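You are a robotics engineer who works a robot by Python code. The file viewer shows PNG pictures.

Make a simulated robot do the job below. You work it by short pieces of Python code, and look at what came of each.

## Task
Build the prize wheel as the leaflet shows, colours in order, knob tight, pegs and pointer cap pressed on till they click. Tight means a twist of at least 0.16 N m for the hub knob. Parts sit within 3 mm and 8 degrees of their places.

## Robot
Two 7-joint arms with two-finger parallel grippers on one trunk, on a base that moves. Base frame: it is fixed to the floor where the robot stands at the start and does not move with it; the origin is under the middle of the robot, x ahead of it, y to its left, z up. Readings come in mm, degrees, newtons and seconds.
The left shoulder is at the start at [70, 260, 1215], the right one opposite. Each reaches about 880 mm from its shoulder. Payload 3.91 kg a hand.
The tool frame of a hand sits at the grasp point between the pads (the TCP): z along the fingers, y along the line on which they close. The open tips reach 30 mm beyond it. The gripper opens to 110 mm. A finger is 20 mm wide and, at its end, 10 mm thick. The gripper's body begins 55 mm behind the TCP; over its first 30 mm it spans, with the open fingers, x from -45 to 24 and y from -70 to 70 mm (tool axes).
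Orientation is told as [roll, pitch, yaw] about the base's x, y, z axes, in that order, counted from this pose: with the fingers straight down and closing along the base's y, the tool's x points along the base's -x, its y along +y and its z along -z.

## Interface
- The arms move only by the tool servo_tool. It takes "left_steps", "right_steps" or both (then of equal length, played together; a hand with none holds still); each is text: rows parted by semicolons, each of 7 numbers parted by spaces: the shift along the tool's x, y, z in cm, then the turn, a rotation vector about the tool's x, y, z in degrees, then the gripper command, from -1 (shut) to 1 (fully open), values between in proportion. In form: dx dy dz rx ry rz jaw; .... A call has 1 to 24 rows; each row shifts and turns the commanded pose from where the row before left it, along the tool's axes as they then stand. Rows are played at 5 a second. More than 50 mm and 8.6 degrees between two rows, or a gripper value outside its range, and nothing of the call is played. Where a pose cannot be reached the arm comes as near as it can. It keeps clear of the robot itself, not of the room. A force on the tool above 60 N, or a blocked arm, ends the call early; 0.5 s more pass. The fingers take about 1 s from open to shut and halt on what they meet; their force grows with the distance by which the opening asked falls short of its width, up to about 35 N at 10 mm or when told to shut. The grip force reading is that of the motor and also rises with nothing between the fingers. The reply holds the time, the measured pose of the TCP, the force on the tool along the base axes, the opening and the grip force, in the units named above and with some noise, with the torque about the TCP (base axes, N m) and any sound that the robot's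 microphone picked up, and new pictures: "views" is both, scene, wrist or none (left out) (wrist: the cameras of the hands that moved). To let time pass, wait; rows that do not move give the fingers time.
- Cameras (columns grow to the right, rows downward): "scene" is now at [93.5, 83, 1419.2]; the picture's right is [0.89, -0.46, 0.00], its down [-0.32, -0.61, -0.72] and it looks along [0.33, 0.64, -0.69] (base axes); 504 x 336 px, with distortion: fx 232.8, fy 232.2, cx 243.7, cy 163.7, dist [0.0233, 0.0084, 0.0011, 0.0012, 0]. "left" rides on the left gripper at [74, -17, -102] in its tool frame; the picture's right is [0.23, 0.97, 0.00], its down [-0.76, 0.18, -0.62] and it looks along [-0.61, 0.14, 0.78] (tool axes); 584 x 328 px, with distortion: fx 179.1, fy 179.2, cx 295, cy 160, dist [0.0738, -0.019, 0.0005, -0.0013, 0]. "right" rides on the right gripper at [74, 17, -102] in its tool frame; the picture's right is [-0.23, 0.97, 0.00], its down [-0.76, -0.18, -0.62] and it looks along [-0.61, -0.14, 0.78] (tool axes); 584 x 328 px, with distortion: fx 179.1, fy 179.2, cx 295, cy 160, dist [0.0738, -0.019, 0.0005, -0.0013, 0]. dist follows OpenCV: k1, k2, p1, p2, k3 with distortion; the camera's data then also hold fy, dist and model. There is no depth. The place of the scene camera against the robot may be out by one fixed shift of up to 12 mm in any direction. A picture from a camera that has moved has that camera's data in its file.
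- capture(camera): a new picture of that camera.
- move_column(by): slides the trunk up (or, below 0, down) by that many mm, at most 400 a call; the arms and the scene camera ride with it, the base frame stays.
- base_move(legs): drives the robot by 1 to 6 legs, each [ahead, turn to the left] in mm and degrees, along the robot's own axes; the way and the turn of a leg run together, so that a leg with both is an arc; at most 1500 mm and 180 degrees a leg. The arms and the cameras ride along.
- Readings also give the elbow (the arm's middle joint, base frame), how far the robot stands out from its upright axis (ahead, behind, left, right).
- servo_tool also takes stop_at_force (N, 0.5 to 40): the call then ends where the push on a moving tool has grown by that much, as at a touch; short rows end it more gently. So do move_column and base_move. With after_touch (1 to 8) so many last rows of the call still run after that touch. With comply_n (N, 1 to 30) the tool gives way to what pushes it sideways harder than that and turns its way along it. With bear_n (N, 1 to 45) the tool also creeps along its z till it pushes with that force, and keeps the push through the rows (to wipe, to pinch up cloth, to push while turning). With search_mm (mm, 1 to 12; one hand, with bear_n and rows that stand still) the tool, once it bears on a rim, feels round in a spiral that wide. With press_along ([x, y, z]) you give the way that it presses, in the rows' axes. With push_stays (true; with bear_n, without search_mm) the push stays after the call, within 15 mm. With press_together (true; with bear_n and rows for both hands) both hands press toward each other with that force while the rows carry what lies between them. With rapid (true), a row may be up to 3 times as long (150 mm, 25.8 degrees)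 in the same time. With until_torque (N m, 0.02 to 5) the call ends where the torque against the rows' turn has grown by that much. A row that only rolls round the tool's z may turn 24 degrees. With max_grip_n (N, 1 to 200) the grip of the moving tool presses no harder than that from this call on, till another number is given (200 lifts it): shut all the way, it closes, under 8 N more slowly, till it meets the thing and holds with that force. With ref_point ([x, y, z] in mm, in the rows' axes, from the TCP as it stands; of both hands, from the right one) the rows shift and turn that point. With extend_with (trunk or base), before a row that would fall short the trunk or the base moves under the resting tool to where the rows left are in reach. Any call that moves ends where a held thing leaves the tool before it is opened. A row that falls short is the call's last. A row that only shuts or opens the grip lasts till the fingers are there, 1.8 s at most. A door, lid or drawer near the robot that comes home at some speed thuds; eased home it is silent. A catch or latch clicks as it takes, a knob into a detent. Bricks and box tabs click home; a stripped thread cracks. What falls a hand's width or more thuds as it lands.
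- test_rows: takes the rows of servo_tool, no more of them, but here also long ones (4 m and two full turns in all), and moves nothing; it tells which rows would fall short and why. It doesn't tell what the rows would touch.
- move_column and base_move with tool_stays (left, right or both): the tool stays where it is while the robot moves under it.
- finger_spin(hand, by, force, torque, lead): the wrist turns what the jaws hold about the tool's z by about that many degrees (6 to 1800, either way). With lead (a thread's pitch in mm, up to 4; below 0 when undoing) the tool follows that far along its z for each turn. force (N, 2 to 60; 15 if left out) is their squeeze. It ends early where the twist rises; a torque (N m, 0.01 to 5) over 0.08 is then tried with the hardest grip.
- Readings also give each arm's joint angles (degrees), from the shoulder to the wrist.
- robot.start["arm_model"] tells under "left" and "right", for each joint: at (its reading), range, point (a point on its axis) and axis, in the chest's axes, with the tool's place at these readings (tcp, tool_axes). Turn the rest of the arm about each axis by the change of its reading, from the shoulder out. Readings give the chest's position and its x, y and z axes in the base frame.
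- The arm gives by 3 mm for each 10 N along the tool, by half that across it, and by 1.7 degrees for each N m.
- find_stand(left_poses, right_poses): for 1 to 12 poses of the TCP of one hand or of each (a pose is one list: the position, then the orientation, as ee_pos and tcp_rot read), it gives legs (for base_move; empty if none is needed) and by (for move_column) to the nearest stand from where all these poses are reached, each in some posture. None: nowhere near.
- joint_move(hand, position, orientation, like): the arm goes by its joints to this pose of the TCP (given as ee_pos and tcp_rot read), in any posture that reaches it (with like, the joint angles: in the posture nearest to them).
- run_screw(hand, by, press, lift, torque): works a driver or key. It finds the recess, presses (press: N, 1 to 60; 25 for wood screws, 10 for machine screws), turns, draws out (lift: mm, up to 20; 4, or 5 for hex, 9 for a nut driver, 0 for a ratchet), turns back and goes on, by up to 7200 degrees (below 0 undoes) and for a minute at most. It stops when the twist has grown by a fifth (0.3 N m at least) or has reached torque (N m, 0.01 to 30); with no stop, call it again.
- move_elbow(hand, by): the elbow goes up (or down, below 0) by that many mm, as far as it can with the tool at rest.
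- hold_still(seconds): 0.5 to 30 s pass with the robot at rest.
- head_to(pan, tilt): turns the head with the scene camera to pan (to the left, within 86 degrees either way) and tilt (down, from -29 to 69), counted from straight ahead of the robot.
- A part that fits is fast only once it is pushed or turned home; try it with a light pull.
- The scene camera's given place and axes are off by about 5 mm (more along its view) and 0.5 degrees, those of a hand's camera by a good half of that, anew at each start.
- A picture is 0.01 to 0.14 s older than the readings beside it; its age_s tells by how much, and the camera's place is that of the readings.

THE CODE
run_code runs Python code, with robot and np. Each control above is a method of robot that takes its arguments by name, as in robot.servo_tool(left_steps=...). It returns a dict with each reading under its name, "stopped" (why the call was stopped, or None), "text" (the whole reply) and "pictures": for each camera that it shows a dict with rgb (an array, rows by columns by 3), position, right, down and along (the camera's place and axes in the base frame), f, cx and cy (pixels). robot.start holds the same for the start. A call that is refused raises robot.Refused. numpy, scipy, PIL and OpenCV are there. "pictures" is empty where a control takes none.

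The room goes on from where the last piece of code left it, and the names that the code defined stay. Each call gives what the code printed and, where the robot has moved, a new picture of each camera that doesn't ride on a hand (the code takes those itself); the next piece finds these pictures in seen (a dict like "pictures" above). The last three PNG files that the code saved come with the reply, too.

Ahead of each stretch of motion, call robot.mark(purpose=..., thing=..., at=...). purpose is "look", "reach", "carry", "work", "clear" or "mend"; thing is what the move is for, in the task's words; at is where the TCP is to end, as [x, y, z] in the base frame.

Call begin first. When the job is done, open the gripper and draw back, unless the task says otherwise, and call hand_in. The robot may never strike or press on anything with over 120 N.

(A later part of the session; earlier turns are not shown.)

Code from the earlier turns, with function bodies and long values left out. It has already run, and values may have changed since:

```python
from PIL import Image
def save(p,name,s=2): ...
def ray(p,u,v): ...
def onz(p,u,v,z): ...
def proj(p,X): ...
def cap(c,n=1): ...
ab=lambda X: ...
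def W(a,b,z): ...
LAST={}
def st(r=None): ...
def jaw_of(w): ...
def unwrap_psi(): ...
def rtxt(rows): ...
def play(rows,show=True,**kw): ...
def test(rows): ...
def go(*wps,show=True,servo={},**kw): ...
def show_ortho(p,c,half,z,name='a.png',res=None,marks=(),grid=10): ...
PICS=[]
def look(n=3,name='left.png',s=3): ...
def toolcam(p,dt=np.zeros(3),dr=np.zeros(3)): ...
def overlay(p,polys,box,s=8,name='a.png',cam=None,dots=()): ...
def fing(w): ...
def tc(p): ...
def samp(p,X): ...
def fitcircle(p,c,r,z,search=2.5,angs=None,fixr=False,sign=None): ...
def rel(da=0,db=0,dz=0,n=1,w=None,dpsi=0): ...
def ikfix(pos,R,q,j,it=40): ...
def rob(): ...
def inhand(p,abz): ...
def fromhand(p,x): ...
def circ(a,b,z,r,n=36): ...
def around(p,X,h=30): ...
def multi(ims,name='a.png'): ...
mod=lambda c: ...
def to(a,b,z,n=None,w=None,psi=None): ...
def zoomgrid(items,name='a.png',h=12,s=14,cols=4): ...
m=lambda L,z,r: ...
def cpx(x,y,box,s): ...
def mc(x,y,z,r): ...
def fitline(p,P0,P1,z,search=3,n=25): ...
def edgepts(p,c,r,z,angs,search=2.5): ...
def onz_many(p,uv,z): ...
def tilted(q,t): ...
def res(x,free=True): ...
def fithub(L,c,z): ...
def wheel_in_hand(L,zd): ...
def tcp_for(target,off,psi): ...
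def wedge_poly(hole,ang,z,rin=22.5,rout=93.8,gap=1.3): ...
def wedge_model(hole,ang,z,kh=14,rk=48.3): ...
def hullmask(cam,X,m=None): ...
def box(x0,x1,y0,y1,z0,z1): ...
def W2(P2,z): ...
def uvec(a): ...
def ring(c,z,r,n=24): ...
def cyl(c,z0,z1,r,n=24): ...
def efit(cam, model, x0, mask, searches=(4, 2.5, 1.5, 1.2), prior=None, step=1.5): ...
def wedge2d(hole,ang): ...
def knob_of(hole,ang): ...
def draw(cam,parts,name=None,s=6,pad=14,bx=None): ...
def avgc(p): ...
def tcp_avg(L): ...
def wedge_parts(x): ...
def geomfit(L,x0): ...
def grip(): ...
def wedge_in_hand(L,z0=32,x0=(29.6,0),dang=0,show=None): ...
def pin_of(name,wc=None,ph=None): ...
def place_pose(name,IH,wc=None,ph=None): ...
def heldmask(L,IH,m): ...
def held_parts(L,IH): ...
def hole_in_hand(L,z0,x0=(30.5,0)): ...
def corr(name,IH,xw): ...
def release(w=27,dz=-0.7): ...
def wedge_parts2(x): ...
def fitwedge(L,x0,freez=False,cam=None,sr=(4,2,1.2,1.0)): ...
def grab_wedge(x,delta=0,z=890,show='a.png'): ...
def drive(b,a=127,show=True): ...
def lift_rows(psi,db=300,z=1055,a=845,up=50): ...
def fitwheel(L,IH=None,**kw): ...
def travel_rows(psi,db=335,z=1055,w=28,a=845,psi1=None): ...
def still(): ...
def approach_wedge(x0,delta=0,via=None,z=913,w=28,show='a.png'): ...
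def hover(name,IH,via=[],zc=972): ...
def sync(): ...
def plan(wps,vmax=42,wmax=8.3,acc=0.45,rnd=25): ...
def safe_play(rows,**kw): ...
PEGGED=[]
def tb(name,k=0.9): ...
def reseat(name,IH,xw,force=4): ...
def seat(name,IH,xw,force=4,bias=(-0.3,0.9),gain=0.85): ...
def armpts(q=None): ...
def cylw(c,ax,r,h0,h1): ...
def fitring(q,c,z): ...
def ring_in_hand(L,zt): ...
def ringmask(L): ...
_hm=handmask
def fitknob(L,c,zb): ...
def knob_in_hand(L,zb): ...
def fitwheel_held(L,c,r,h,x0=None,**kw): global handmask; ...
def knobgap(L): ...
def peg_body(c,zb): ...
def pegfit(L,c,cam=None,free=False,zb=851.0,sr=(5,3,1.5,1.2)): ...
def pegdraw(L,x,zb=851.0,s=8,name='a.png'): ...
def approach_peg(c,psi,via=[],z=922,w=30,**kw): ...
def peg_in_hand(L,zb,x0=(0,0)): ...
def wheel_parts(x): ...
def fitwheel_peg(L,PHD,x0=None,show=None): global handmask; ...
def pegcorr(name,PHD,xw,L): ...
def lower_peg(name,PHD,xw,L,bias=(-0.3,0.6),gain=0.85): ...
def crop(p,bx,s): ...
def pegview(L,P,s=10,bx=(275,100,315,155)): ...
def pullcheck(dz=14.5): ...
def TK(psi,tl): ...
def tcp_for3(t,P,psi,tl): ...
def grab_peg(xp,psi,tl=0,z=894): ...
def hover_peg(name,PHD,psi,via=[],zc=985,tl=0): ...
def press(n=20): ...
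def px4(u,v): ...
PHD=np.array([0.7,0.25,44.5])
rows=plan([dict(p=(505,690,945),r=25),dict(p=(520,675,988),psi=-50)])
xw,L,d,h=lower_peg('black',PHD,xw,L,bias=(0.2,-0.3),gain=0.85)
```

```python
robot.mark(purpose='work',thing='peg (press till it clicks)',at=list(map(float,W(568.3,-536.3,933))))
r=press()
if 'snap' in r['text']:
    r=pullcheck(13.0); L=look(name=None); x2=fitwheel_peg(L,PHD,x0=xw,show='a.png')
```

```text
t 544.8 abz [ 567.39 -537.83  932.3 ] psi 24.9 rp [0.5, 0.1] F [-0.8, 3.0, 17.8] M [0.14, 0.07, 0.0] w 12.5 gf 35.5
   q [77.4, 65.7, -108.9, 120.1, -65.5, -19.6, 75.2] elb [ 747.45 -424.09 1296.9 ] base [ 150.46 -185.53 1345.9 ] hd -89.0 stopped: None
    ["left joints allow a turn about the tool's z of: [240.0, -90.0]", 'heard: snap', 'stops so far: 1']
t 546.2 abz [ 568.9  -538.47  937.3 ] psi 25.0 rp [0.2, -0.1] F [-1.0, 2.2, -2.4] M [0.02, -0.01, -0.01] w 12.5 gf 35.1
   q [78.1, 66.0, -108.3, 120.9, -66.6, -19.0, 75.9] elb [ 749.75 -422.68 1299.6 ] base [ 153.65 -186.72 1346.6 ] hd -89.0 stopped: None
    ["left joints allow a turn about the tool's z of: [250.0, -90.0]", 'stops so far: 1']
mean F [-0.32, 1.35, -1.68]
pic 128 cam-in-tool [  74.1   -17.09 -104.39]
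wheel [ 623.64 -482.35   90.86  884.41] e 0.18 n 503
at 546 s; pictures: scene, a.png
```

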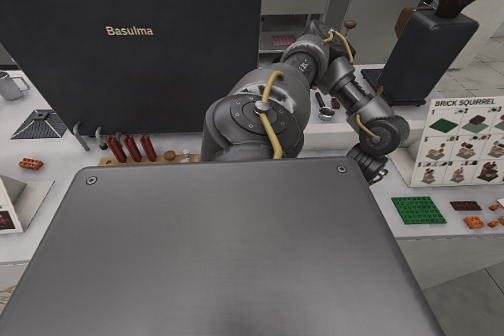

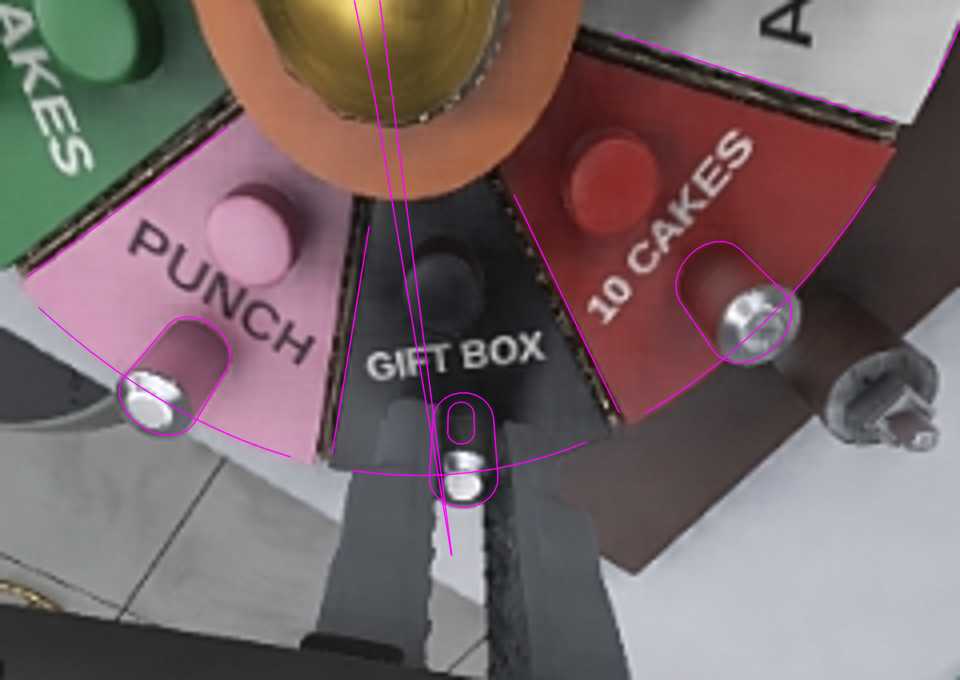

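```python
ids=[90,91,126,127,128,120]
ims=[];BX={}
for i in ids:
    uv=proj(tc(PICS[i]),W(628,-607,908))[0]; bx=(int(uv[0])-24,int(uv[1])-24,int(uv[0])+24,int(uv[1])+24); BX[i]=bx
    im=np.array(crop(PICS[i],bx,11)).astype(float); ims.append((255*(im/255)**0.8).astype('u1'))
Image.fromarray(np.vstack([np.hstack(ims[:3]),np.hstack(ims[3:])])).save('a.png'); print(BX)
```

```text
{90: (175, 111, 223, 159), 91: (174, 116, 222, 164), 126: (376, 99, 424, 147), 127: (380, 103, 428, 151), 128: (379, 104, 427, 152), 120: (480, -9, 528, 39)}
at 546 s; pictures: a.png
```

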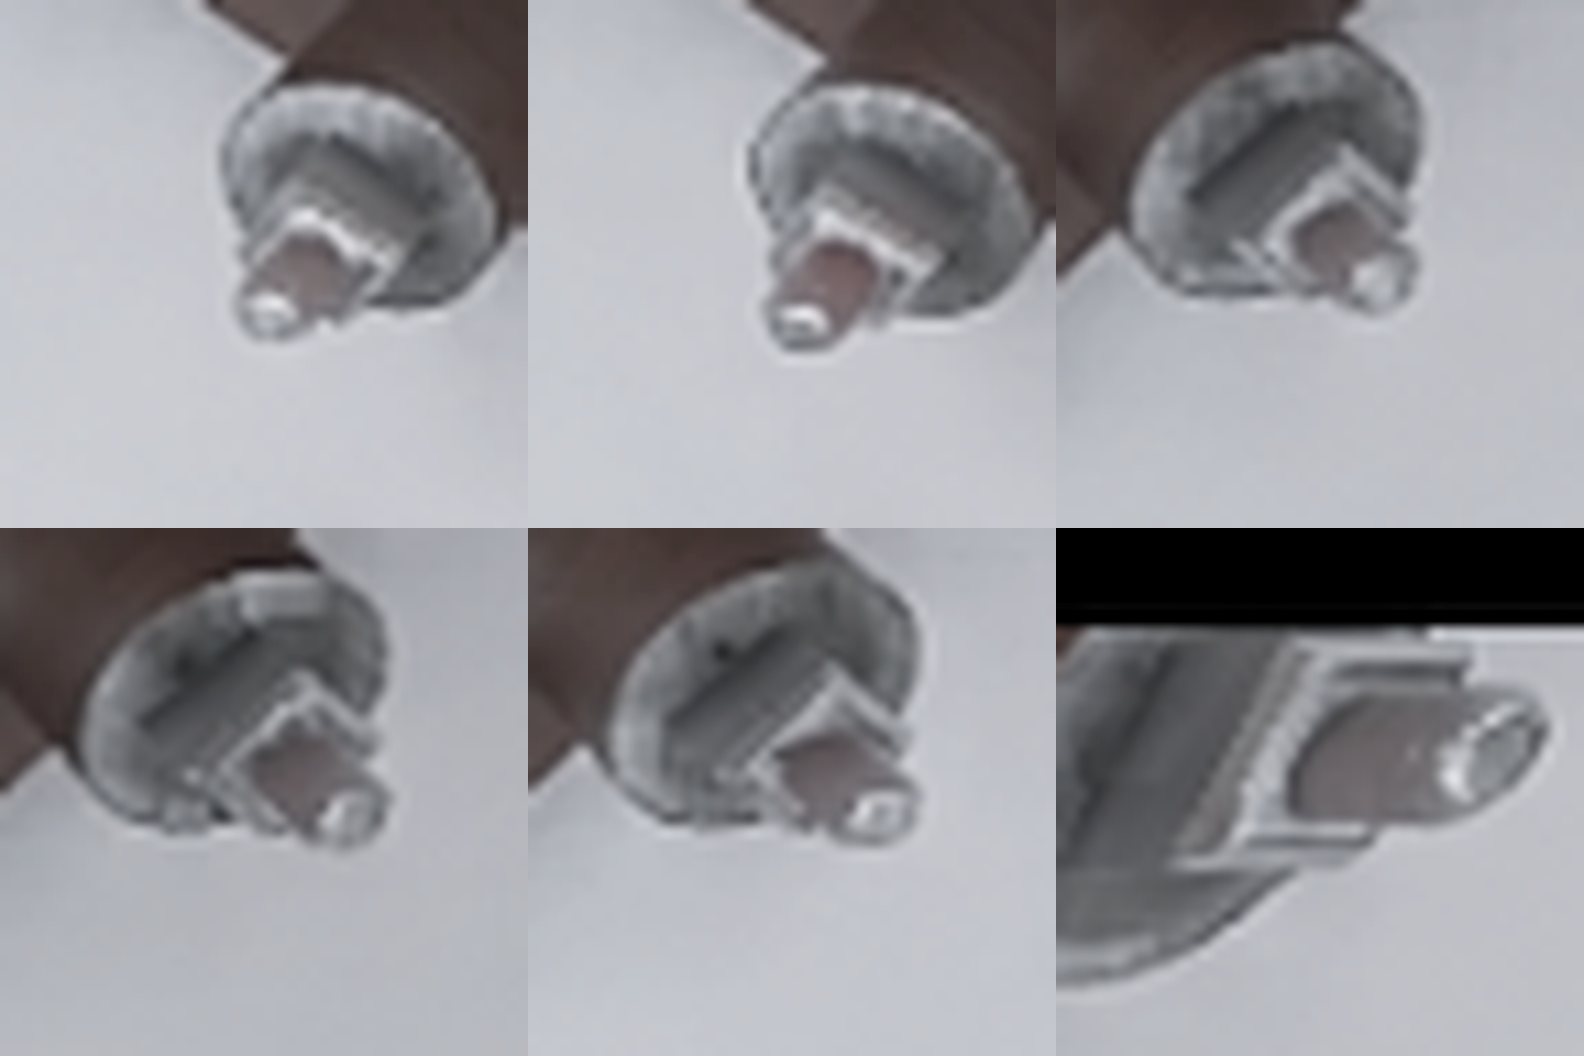

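```python
def cp(i,u,v): return (BX[i][0]+u/11-.5,BX[i][1]+v/11-.5)
def tri2(obs,camf=avgc):
    A=np.zeros((3,3));B=np.zeros(3);rs=[]
    for i,(u,v) in obs:
        o,d=ray(camf(PICS[i]),u,v); d=d/np.linalg.norm(d); M=np.eye(3)-np.outer(d,d); A+=M;B+=M@o; rs.append((o,M))
    X=np.linalg.solve(A,B); return ab(X),[round(float(np.linalg.norm(M@(X-o))),1) for o,M in rs]
for cf in (avgc,tc):
    print('pin top',tri2([(90,cp(90,268,312)),(91,cp(91,272,322)),(126,cp(126,322,282)),(127,cp(127,345,284)),(120,cp(120,444,220))],cf))
    print('shoulder',tri2([(90,cp(90,358,197)),(91,cp(91,364,200)),(126,cp(126,219,170)),(127,cp(127,233,172))],cf))
def sq(c,z,s,th,n=1):
    return W2(np.array([np.array(c[:2])+s*2**.5*uvec(th+45+90*k) for k in range(4)]),z)
def post_parts(c,zs,th=92.85,r=11,s=6,hb=6.5,hp=16,rp=3):
    return [('loop',ring(c,zs,r)),('loop',sq(c,zs,s,th)),('loop',sq(c,zs+hb-1.5,s,th)),('loop',sq(c,zs+hb,s-1.5,th)),('hull',cyl(c,zs+hb,zs+hp,rp))]
for i in (90,91,126,127):
    cam=tc(PICS[i]); s0=tri2([(90,cp(90,358,197)),(91,cp(91,364,200)),(126,cp(126,219,170)),(127,cp(127,233,172))],tc)[0]
    print(i,efit(cam,lambda x:[('loop',ring(x,s0[2],x[2]))],[s0[0],s0[1],11],np.zeros((328,584),'u1'),searches=(2,1.2)))
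```

```text
pin top (array([ 629.91, -608.36,  912.77]), [1.1, 0.8, 0.4, 0.7, 1.5])
shoulder (array([ 630.35, -620.15,  877.91]), [0.9, 0.9, 0.8, 0.7])
pin top (array([ 629.87, -598.66,  922.57]), [1.3, 0.5, 0.3, 1.0, 1.8])
shoulder (array([ 630.39, -611.48,  887.65]), [1.0, 0.3, 0.5, 0.9])
90 (array([ 629.82, -611.13,   11.89]), 0.10893935525664566, 44)
91 (array([ 630.93, -612.22,   12.2 ]), 0.15120430107500338, 47)
126 (array([ 630.04, -611.46,   12.  ]), 0.10976780584145472, 47)
127 (array([ 630.45, -612.61,   12.  ]), 0.09762602521026952, 53)
at 546 s; pictures: none, as the robot has not moved
```

```python
X=W(629.5,-607,905); good=[]
for p in PICS:
    try:
        c=tc(p); d=X-c['position']; dd=np.linalg.norm(d)
        if d@c['along']/dd<0.45 or dd>450: continue
        uv=proj(c,X)[0]
        if not(8<uv[0]<576 and 8<uv[1]<320): continue
        if _hm(p,1)[int(uv[1]),int(uv[0])]: continue
        good.append(p['id']); print(p['id'],ab(c['position']).round(0),round(dd),uv.round(0))
    except Exception as e: print(p.get('id'),e)
```

```text
26 [ 744. -459. 1047.] 235 [398. 184.]
27 [ 747. -462. 1027.] 223 [403. 200.]
30 [ 721. -551. 1053.] 183 [414.  93.]
31 [ 723. -556. 1054.] 183 [408.  97.]
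32 [ 721. -558. 1029.] 162 [423. 108.]
36 [ 635. -604. 1051.] 147 [305.  10.]
37 [ 638. -607. 1030.] 125 [311.  17.]
53 [ 845. -517. 1161.] 347 [141.  97.]
75 [ 544. -497. 1053.] 203 [144. 105.]
76 [ 546. -495. 1049.] 201 [142. 107.]
77 [ 698. -461. 1050.] 217 [422. 152.]
90 [ 622. -485. 1052.] 191 [202. 135.]
91 [ 621. -484. 1047.] 188 [201. 139.]
92 [ 621. -484. 1043.] 185 [200. 141.]
96 [ 603. -456. 1038.] 203 [294. 156.]
120 [ 625. -479. 1054.] 197 [502.  12.]
121 [ 625. -477. 1044.] 190 [520.  12.]
122 [ 626. -480. 1042.] 187 [519.  12.]
126 [ 630. -487. 1054.] 192 [400. 121.]
127 [ 630. -488. 1045.] 184 [405. 125.]
128 [ 631. -490. 1042.] 181 [404. 125.]
at 546 s; pictures: none, as the robot has not moved
```

```python
ids=[32,37,76,77,27,31]
ims=[]
for i in ids:
    uv=proj(tc(PICS[i]),W(629.5,-607,900))[0]; bx=(int(uv[0])-24,int(uv[1])-24,int(uv[0])+24,int(uv[1])+24); BX[i]=bx
    im=np.array(crop(PICS[i],bx,11)).astype(float); ims.append((255*(im/255)**0.8).astype('u1'))
Image.fromarray(np.vstack([np.hstack(ims[:3]),np.hstack(ims[3:])])).save('a.png')
Z0=np.zeros((328,584),'u1')
for i in (32,37,76,77,27,31,90,126):
    for zs in (892.7,):
        print(i,efit(avgc(PICS[i]),lambda x:[('loop',ring(x,zs,x[2]))],[630,-607,11.6],Z0,searches=(4,2,1.2)))
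```

```text
32 (array([ 628.27, -607.  ,    9.7 ]), 0.34434921850517614, 39)
37 (array([ 629.96, -603.94,   11.29]), 0.06216510057155779, 67)
76 (array([ 634.03, -609.25,   11.62]), 0.20538342305635487, 56)
77 (array([ 627.18, -609.89,   11.85]), 0.16474530690155859, 42)
27 (array([ 622.96, -610.5 ,   11.76]), 0.22618615859562652, 34)
31 (array([ 631.5 , -606.81,   11.12]), 0.23866814593998267, 29)
90 (array([ 629.5 , -608.13,   11.6 ]), 0.1020320091023235, 43)
126 (array([ 630.2 , -608.93,   11.74]), 0.10380959121854327, 48)
at 546 s; pictures: a.png
```

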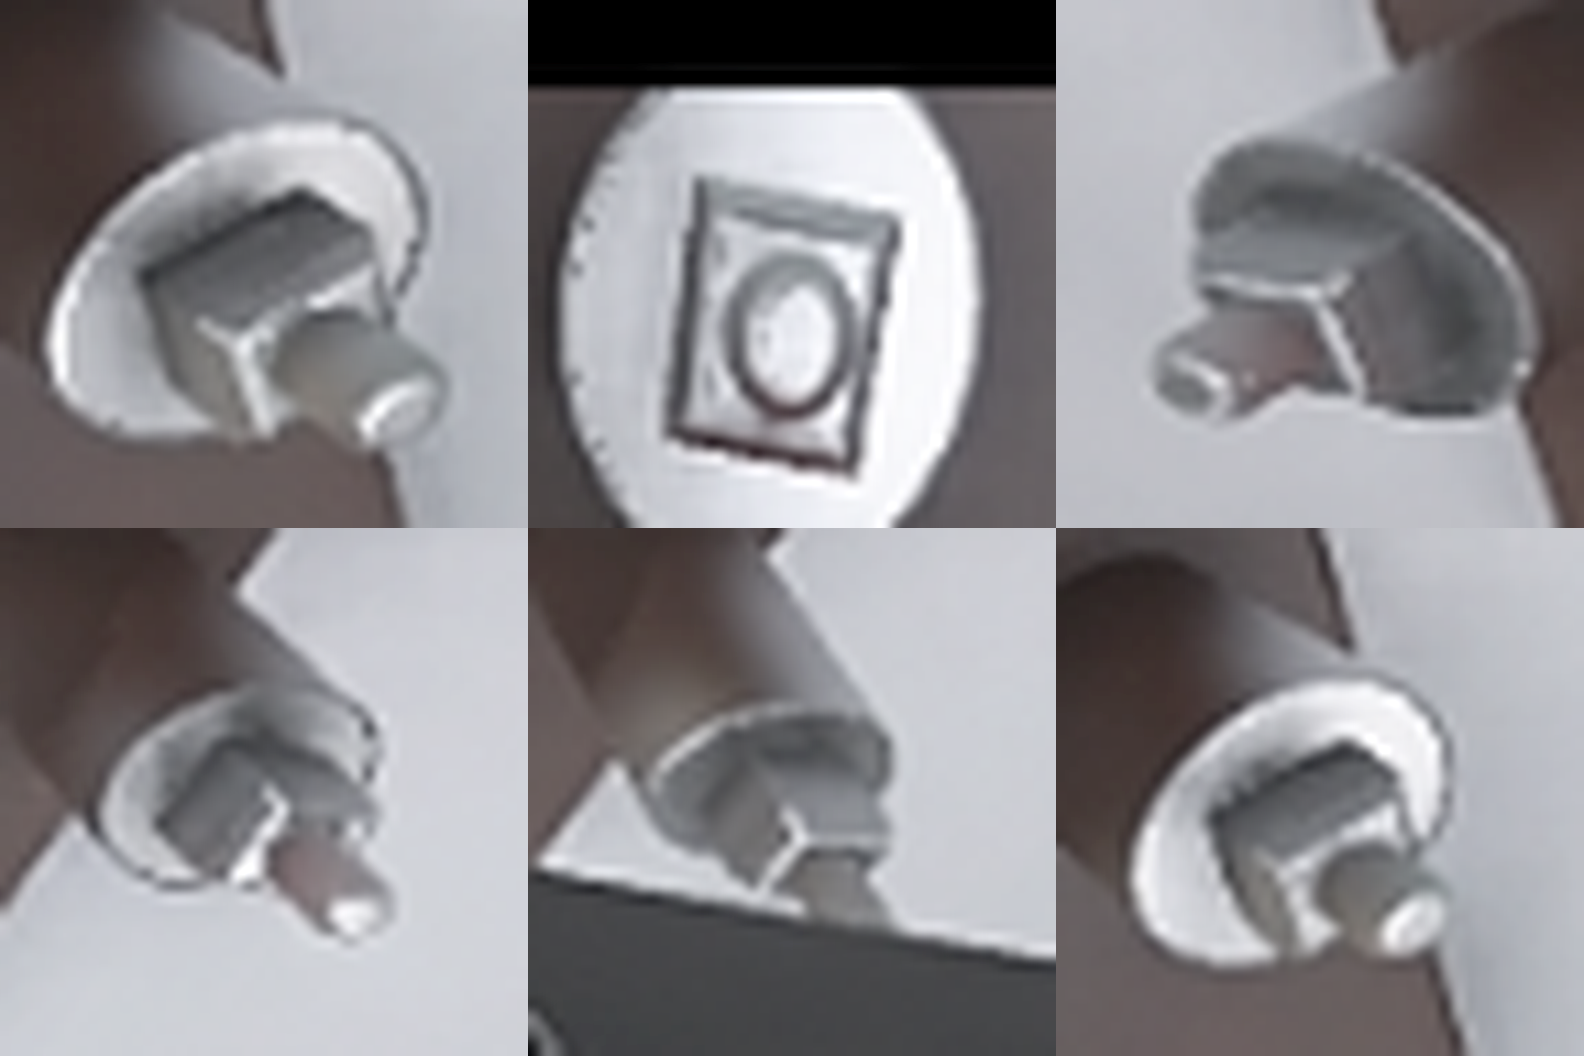

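```python
c=avgc(PICS[37]); Q=np.array([ab(onz(c,*cp(37,u-528,v),904))[:2] for u,v in [(700,178),(897,215),(858,475),(668,435)]])
print(Q.round(1),[ (round(np.linalg.norm(Q[k]-Q[k-1]),1), round(np.degrees(np.arctan2(*(Q[k]-Q[k-1])[::-1]))%90,1)) for k in range(4)])
print('pin dia',np.linalg.norm(onz(c,*cp(37,725-528,335),915)-onz(c,*cp(37,858-528,340),915)))
def post_parts(c,zs,th=92.85,r=11.2,s=5.7,hb=9,hp=19,rp=3.3,ch=1.2):
    return [('loop',ring(c,zs,r)),('loop',sq(c,zs,s,th)),('loop',sq(c,zs+hb-2,s,th)),('loop',sq(c,zs+hb,s-ch,th)),('hull',np.vstack([cyl(c,zs+hb,zs+hp-1,rp),ring(c,zs+hp,rp-1)]))]
ims=[]
for i in (32,37,76,31,90,126):
    cam=avgc(PICS[i]); x=efit(cam,lambda x:[('loop',ring(x,899,11.2))],[630,-604],Z0,searches=(5,3,1.2))[0]; print(i,x)
    b=BX[i]; ims.append(np.array(draw(cam,post_parts(x,899),None,11,bx=b)))
print([m.shape for m in ims])
ims=[np.array(Image.fromarray(m).resize((528,528))) for m in ims]
Image.fromarray(np.vstack([np.hstack(ims[:3]),np.hstack(ims[3:])])).save('a.png')
```

```text
[[ 635.2 -608.8]
 [ 625.6 -609.5]
 [ 624.6 -599.5]
 [ 634.6 -599.1]] [(np.float64(9.7), np.float64(3.5)), (np.float64(9.6), np.float64(4.3)), (np.float64(10.0), np.float64(5.6)), (np.float64(10.0), np.float64(2.8))]
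pin dia 6.075301808581828
32 [ 628.67 -604.75]
37 [ 630.34 -604.52]
76 [ 630.51 -604.69]
31 [ 627.85 -604.36]
90 [ 629.21 -603.3 ]
126 [ 630.25 -604.17]
[(528, 528, 3), (528, 528, 3), (528, 528, 3), (528, 528, 3), (528, 528, 3), (528, 528, 3)]
at 546 s; pictures: a.png
```

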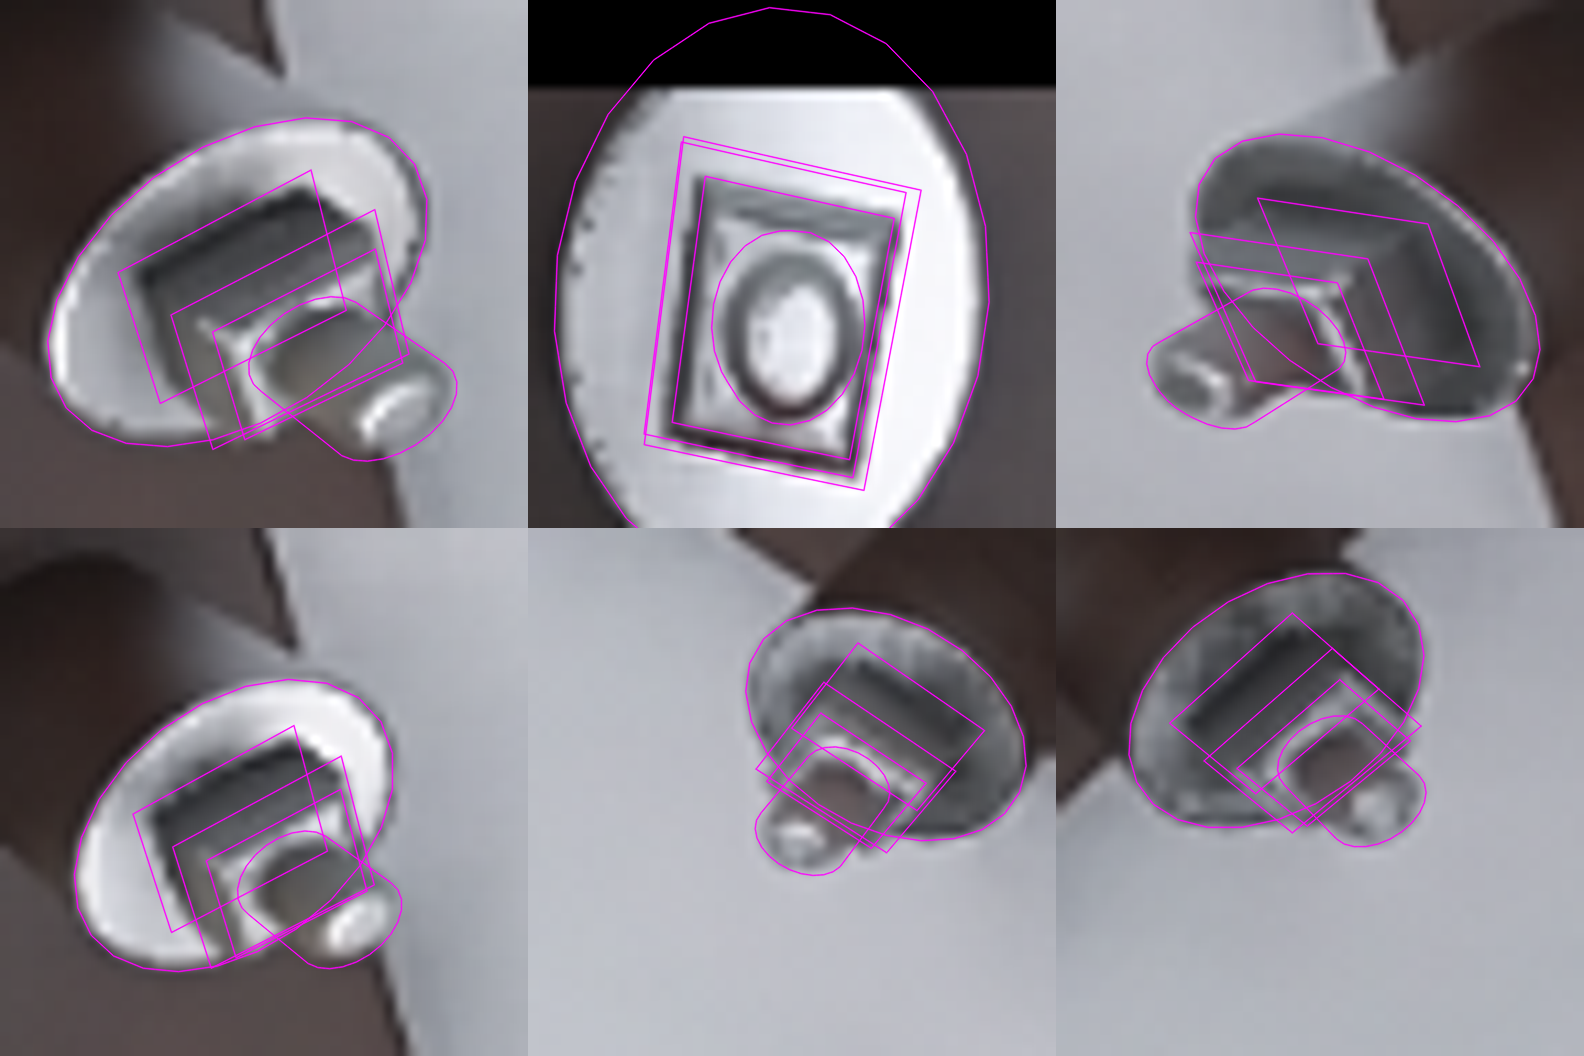

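```python
POST=np.array([629.6,-604.2]); ZS=899.0
def post_parts(c,zs=899.,th=93.2,r=11.0,s=5.0,hb=9,hp=19,rp=3.0,ch=1.0):
    return [('loop',ring(c,zs,r)),('loop',sq(c,zs,s,th)),('loop',sq(c,zs+hb,s-ch,th)),('hull',np.vstack([cyl(c,zs+hb,zs+hp-1,rp),ring(c,zs+hp,rp-1)]))]
def views(X,maxd=420):
    out=[]
    for p in PICS:
        c=tc(p); d=X-c['position']; dd=np.linalg.norm(d)
        if d@c['along']/dd<0.45 or dd>maxd: continue
        uv=proj(c,X)[0]
        if not(8<uv[0]<576 and 8<uv[1]<320): continue
        if _hm(p,1)[int(uv[1]),int(uv[0])]: continue
        out.append(p['id']); print(p['id'],ab(c['position']).round(0),round(dd),uv.round(0))
    return out
v1=views(W(815,-700,856)); print(); v2=views(W(742,-787,858))
```

```text
19 [ 691. -380. 1050.] 394 [468. 192.]
20 [ 693. -380. 1029.] 384 [475. 205.]
45 [ 811. -542. 1160.] 342 [263. 119.]
49 [ 650. -643. 1019.] 239 [443. 132.]
50 [ 649. -637.  997.] 227 [456. 147.]
53 [ 845. -517. 1161.] 357 [282. 136.]
58 [ 653. -364. 1030.] 412 [477. 216.]
96 [ 603. -456. 1038.] 371 [384. 187.]
97 [ 610. -458. 1028.] 361 [383. 191.]
98 [ 610. -458. 1027.] 360 [383. 191.]

45 [ 811. -542. 1160.] 395 [215. 144.]
75 [ 544. -497. 1053.] 402 [ 34. 146.]
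76 [ 546. -495. 1049.] 400 [ 35. 149.]
126 [ 630. -487. 1054.] 376 [566. 118.]
at 546 s; pictures: none, as the robot has not moved
```

```python
ims=[show_ortho(avgc(PICS[i]),(815,-700),50,857,None,res=0.2) for i in (45,49,53)]+[show_ortho(avgc(PICS[i]),(742,-787),50,860,None,res=0.2) for i in (45,76,126)]
Image.fromarray(np.vstack([np.hstack(ims[:3]),np.hstack(ims[3:])])).save('a.png')
crop(PICS[123],(140,0,280,150),7).save('b.png')
S=cap('scene',6); crop(S,(340,90,504,250),6).save('c.png')
```

```text
at 546 s; pictures: a.png, b.png, c.png
```

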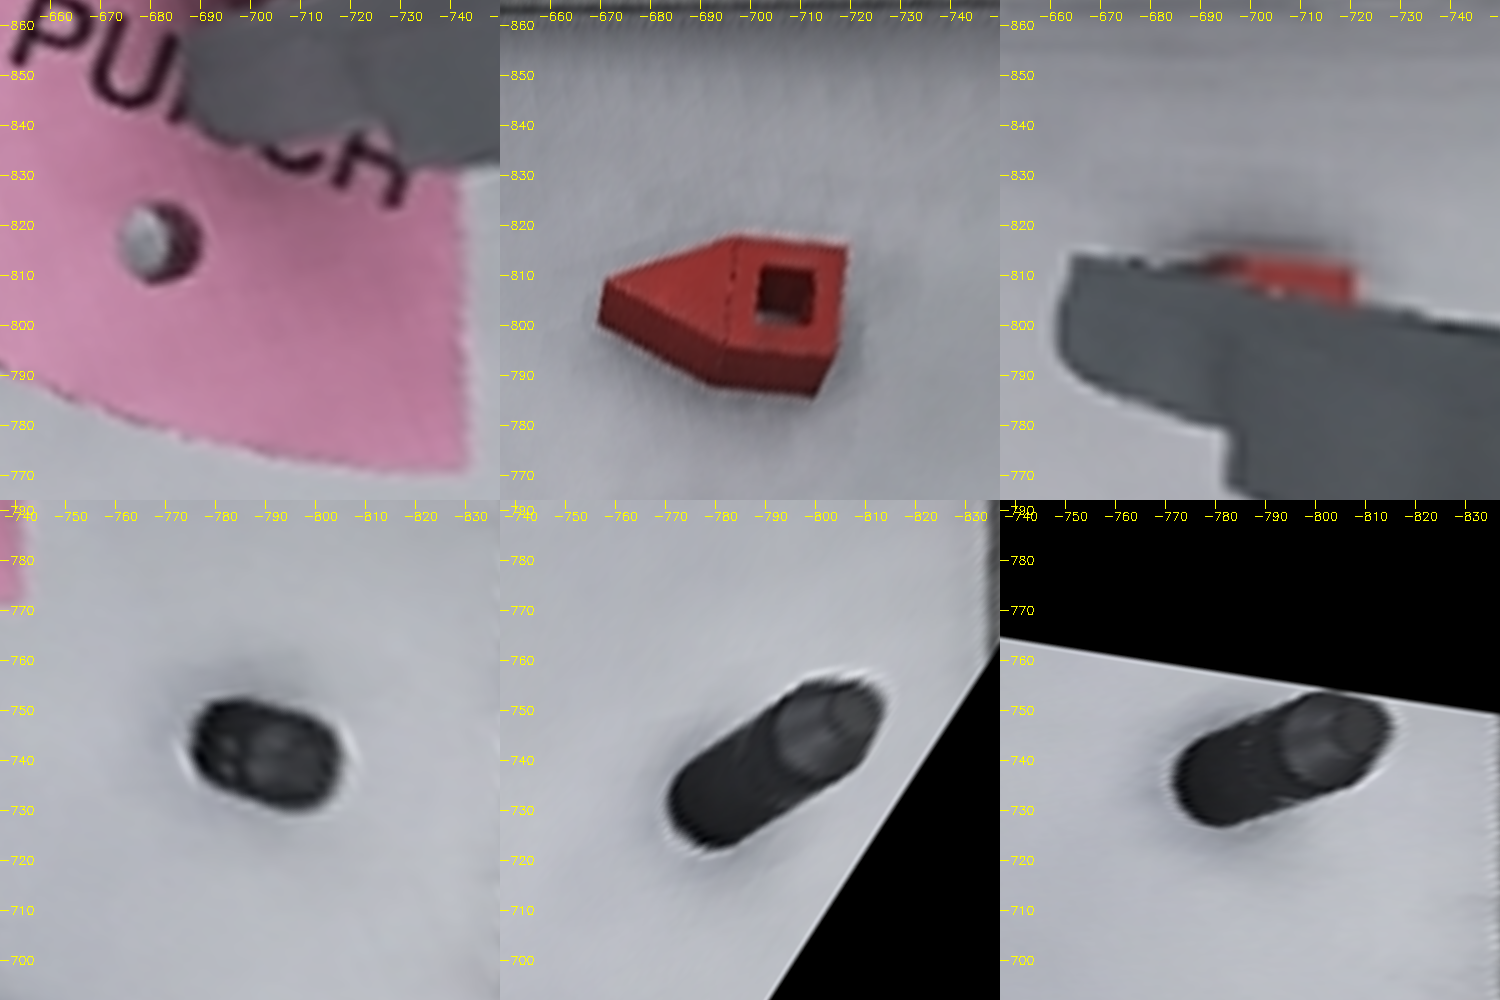

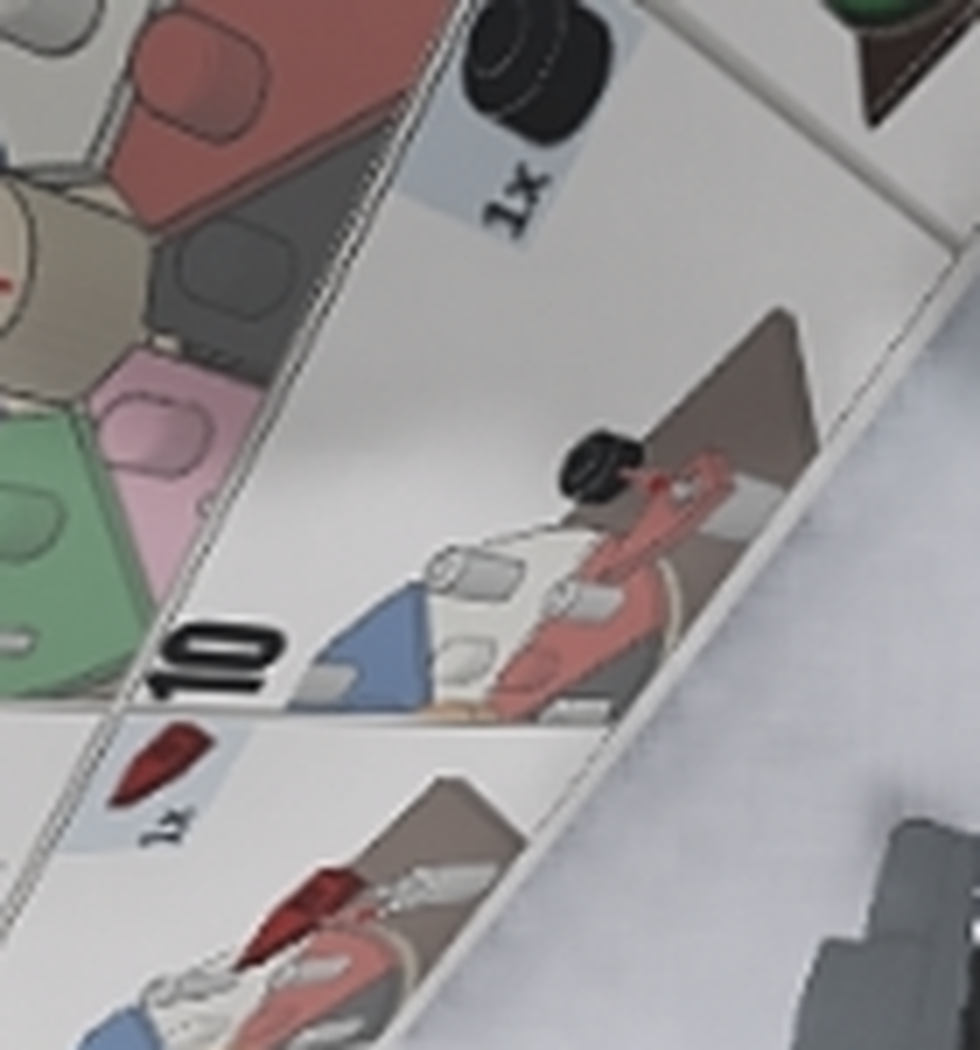

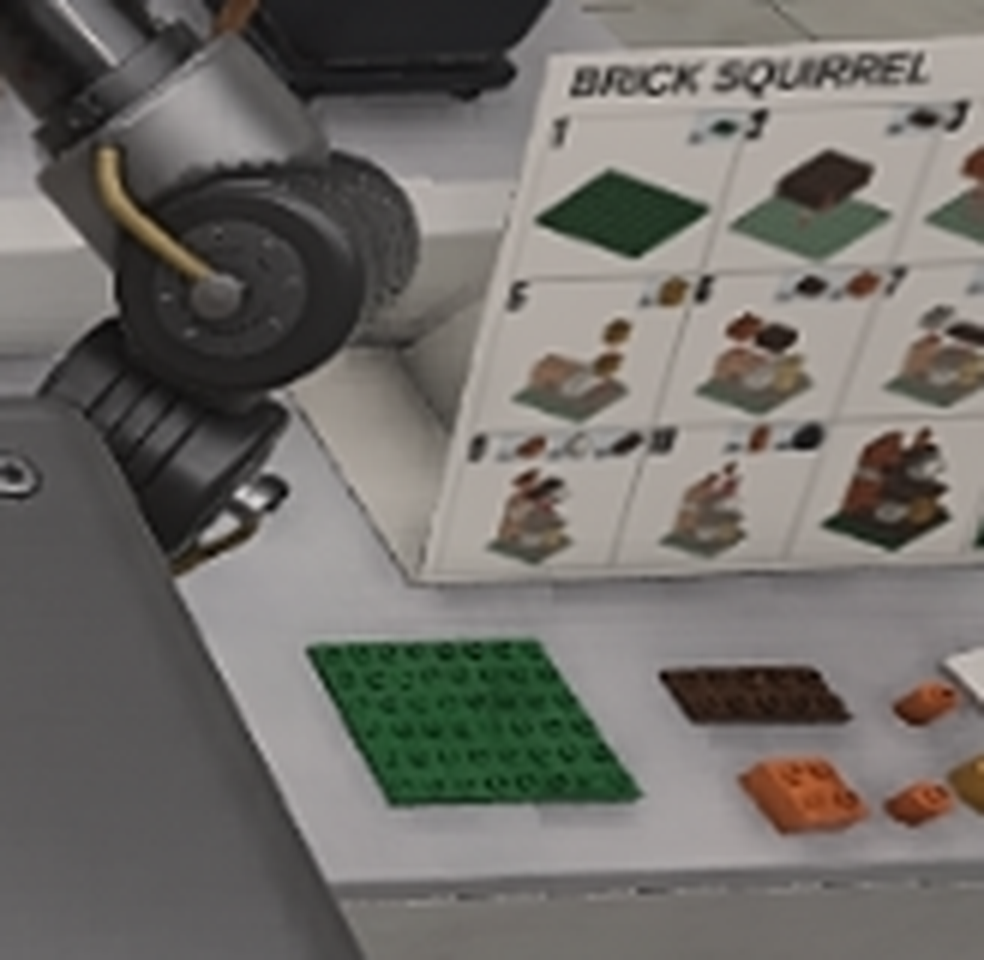

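```python
L=PICS[128]; c=tc(L)
for uv in [(157.5,167.5),(432.5,212.5),(112,215),(464,260)]:
    o,d=ray(c,*uv); o=L['tR'].T@(o-L['tp']); d=L['tR'].T@d
    print(uv,'at x=24',(o+d*(24-o[0])/d[0]).round(1),'at z=-55',(o+d*(-55-o[2])/d[2]).round(1))
save(PICS[49],'a.png',2); save(PICS[45],'b.png',2); save(PICS[76],'c.png',2)
```

```text
(157.5, 167.5) at x=24 [ 24.  -54.9 -55.9] at z=-55 [ 23.  -55.7 -55. ]
(432.5, 212.5) at x=24 [ 24.   55.7 -56.6] at z=-55 [ 22.3  58.1 -55. ]
(112, 215) at x=24 [ 24.  -55.1 -75.1] at z=-55 [-11.1 -80.2 -55. ]
(464, 260) at x=24 [ 24.   54.5 -75.8] at z=-55 [-13.  105.2 -55. ]
at 546 s; pictures: a.png, b.png, c.png
```

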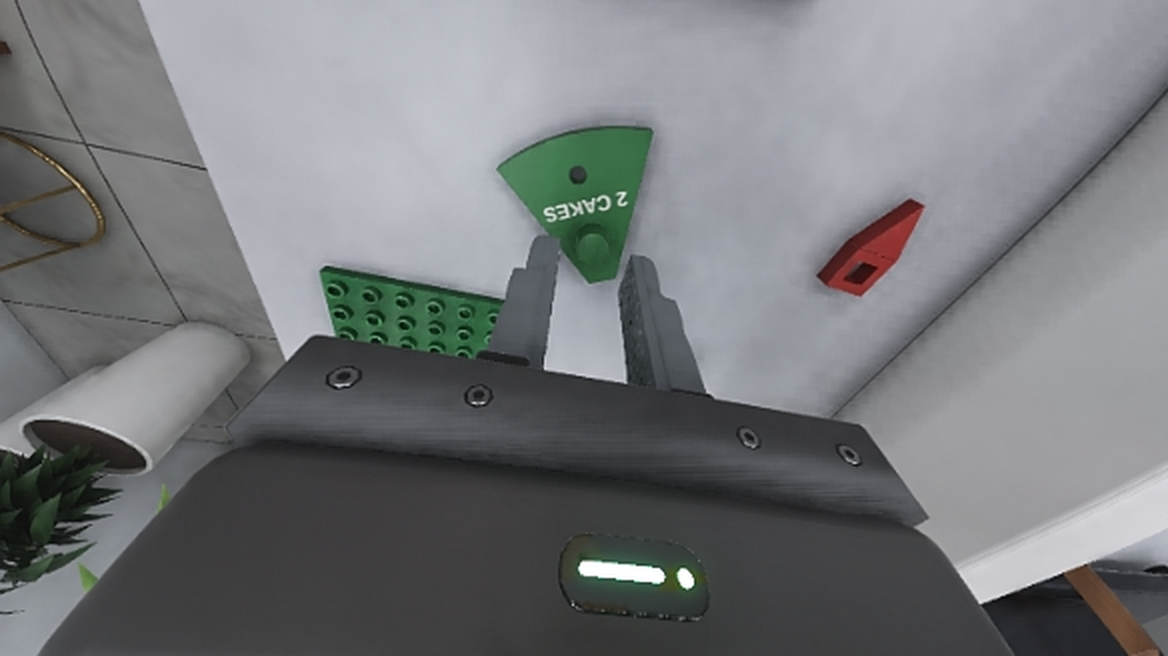

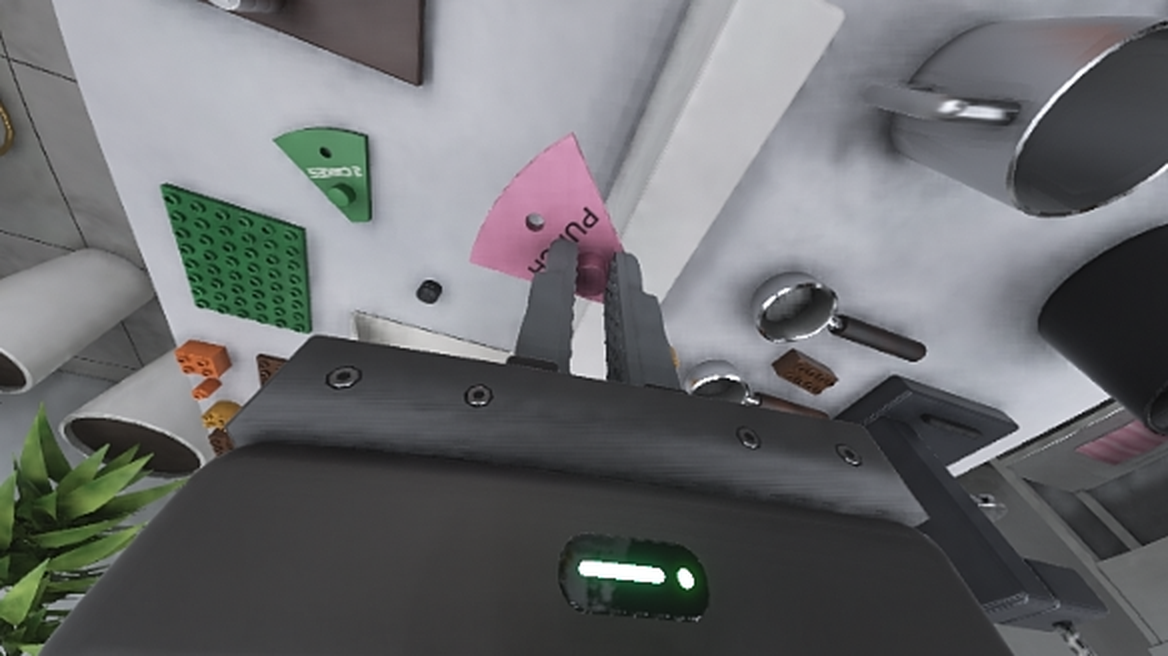

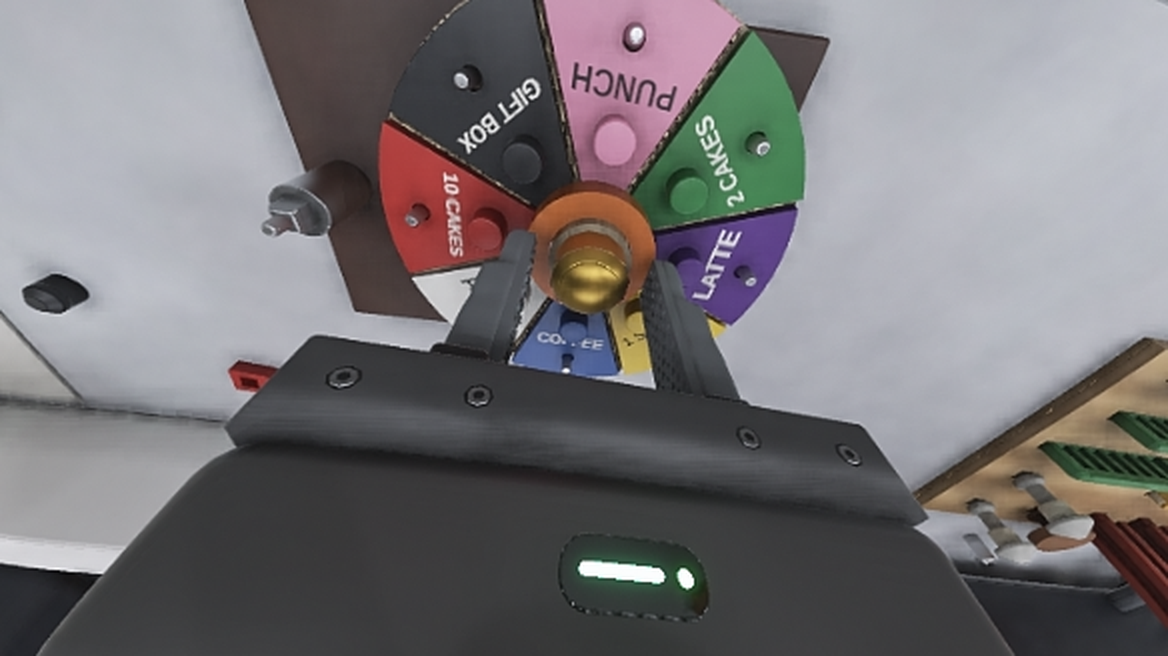

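```python
def az(i,uv):
    c=avgc(PICS[i]); o=ab(c['position']); p=ab(onz(c,uv[0]/2-.25,uv[1]/2-.25,851)); return o,p
for nm,i,uv in [('bot',49,(835,415)),('bot',49,(1000,250)),('bot',45,(690,2)),('bot',45,(612,195)),('bot',76,(200,418))]: print(nm,az(i,uv)[1].round(1))
def inter(u49,u45):
    (o1,p1),(o2,p2)=az(49,u49),az(45,u45); d1=p1-o1; d2=p2-o2
    t=np.linalg.solve(np.array([[d1[0],-d2[0]],[d1[2],-d2[2]]]),[o2[0]-o1[0],o2[2]-o1[2]]); return (o1+t[0]*d1).round(1),(o2+t[1]*d2).round(1)
print('top front',inter((960,571),(626,238)),inter((1160,450),(700,70)))
print('top back',inter((982,603),(667,297)))
print('brick leaflet foot',az(45,(353,312))[1].round(0),az(45,(510,350))[1].round(0),az(76,(80,398))[1].round(0),az(76,(2,314))[1].round(0))
S=cap('scene',4)
for uv in [(340+550/6,90+55/6),(340+418/6,90+580/6)]:
    o,d=ray(S,*uv); o_=ab(o); d_=ab(o+d)-o_; print([ (o_+d_*(b-o_[1])/d_[1]).round(0) for b in (-838,)])
```

```text
bot [ 874.5 -817.9  851. ]
bot [ 867.8 -683.4  851. ]
bot [ 867.2 -509.3  851. ]
bot [ 871.2 -636.2  851. ]
bot [ 872.8 -773.8  851. ]
top front (array([ 871.3, -805.6,  950.5]), array([ 871.3, -627.2,  950.5])) (array([ 868.1, -711.7,  944.2]), array([ 868.1, -537.9,  944.2]))
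top back (array([ 917.7, -839.7,  951.1]), array([ 917.7, -656.7,  951.1]))
brick leaflet foot [ 671. -853.  851.] [ 835. -847.  851.] [ 861. -854.  851.] [ 774. -852.  851.]
[array([ 813., -838., 1119.])]
[array([ 669., -838.,  866.])]
at 546 s; pictures: none, as the robot has not moved
```

```python
robot.mark(purpose='clear',thing='peg',at=list(map(float,W(570,-540,980))))
play(rel(1.0,-1.0,-2.5,1,w=26),show=False); PEGGED.append('black'); st()
assert LAST['left_grip_width']>17, LAST['left_grip_width']
rows=plan([dict(p=(570,-540,975),r=25),dict(p=(770,-685,975),psi=80,w=36,r=40),dict(p=(798,-705,915),psi=85,w=36)],acc=0.4)
print(len(rows)); print(robot.test_rows(left_steps=rtxt(rows))['text'])
rows2=plan([dict(p=(570,-540,975),r=25),dict(p=(770,-685,975),psi=80,w=36,r=40),dict(p=(798,-705,915),psi=85,w=36),dict(p=(805,-707,882))],acc=0.4)
print(len(rows2)); print(robot.test_rows(left_steps=rtxt(rows2))['text'])
rows3=plan([dict(p=(570,-540,975),r=25),dict(p=(730,-765,950),r=40,**TK(90,10)),dict(p=(738,-780,884),**TK(90,10))],acc=0.4)
print(len(rows3)); print(robot.test_rows(left_steps=rtxt(rows3))['text'])
```

```text
t 547.0 abz [ 568.69 -540.54  936.7 ] psi 25.0 rp [0.2, -0.2] F [-0.6, 0.1, 0.3] M [-0.02, -0.01, 0.0] w 25.0 gf 0.0
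   q [78.0, 66.0, -108.3, 120.6, -66.4, -18.9, 75.6] elb [ 748.26 -420.65 1298.4 ] base [ 153.15 -186.65 1346.6 ] hd -89.0 stopped: None
    ["left joints allow a turn about the tool's z of: [250.0, -90.0]", 'stops so far: 1']
11
every row is in reach
12
every row is in reach
12
every row is in reach
at 547 s; pictures: scene
```

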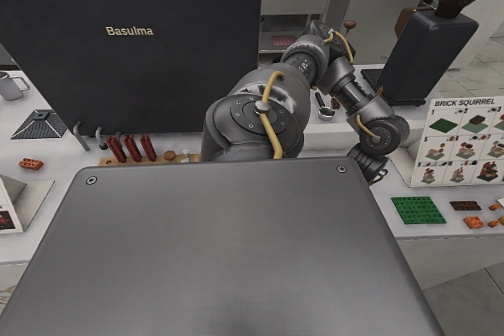

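```python
robot.mark(purpose='reach',thing='pointer',at=list(map(float,W(804,-706,882.5))))
rows=plan([dict(p=(569,-540,975),r=20),dict(p=(775,-690,975),psi=80,w=36,r=40),dict(p=(802,-706,912),psi=85,w=36)],acc=0.4)
safe_play(rows+[np.r_[0,0,0,0,0,0,rows[-1][6]]]); L=look(name='left.png',s=2)
print(ab(tcp_avg(L))-ab(L['tp']))
show_ortho(tc(L),(805,-700),40,859+ab(L['tp'])[2]-ab(tcp_avg(L))[2],'a.png');
```

```text
t 550.1 abz [ 800.86 -704.25  910.  ] psi 85.2 rp [0.1, 0.2] F [0.9, -0.7, -0.5] M [-0.02, 0.0, -0.01] w 36.6 gf 0.1
   q [75.0, 46.9, -111.4, 31.3, -63.0, 21.0, 75.8] elb [ 674.38 -516.46 1258.  ] base [ 153.23 -186.38 1344.  ] hd -89.0 stopped: None
    ["left joints allow a turn about the tool's z of: [270.0, -110.0]", 'stops so far: 1']
pic 129 cam-in-tool [  73.76  -17.06 -102.37]
[-0.04 -0.12  0.19]
at 550 s; pictures: scene, left.png, a.png
```

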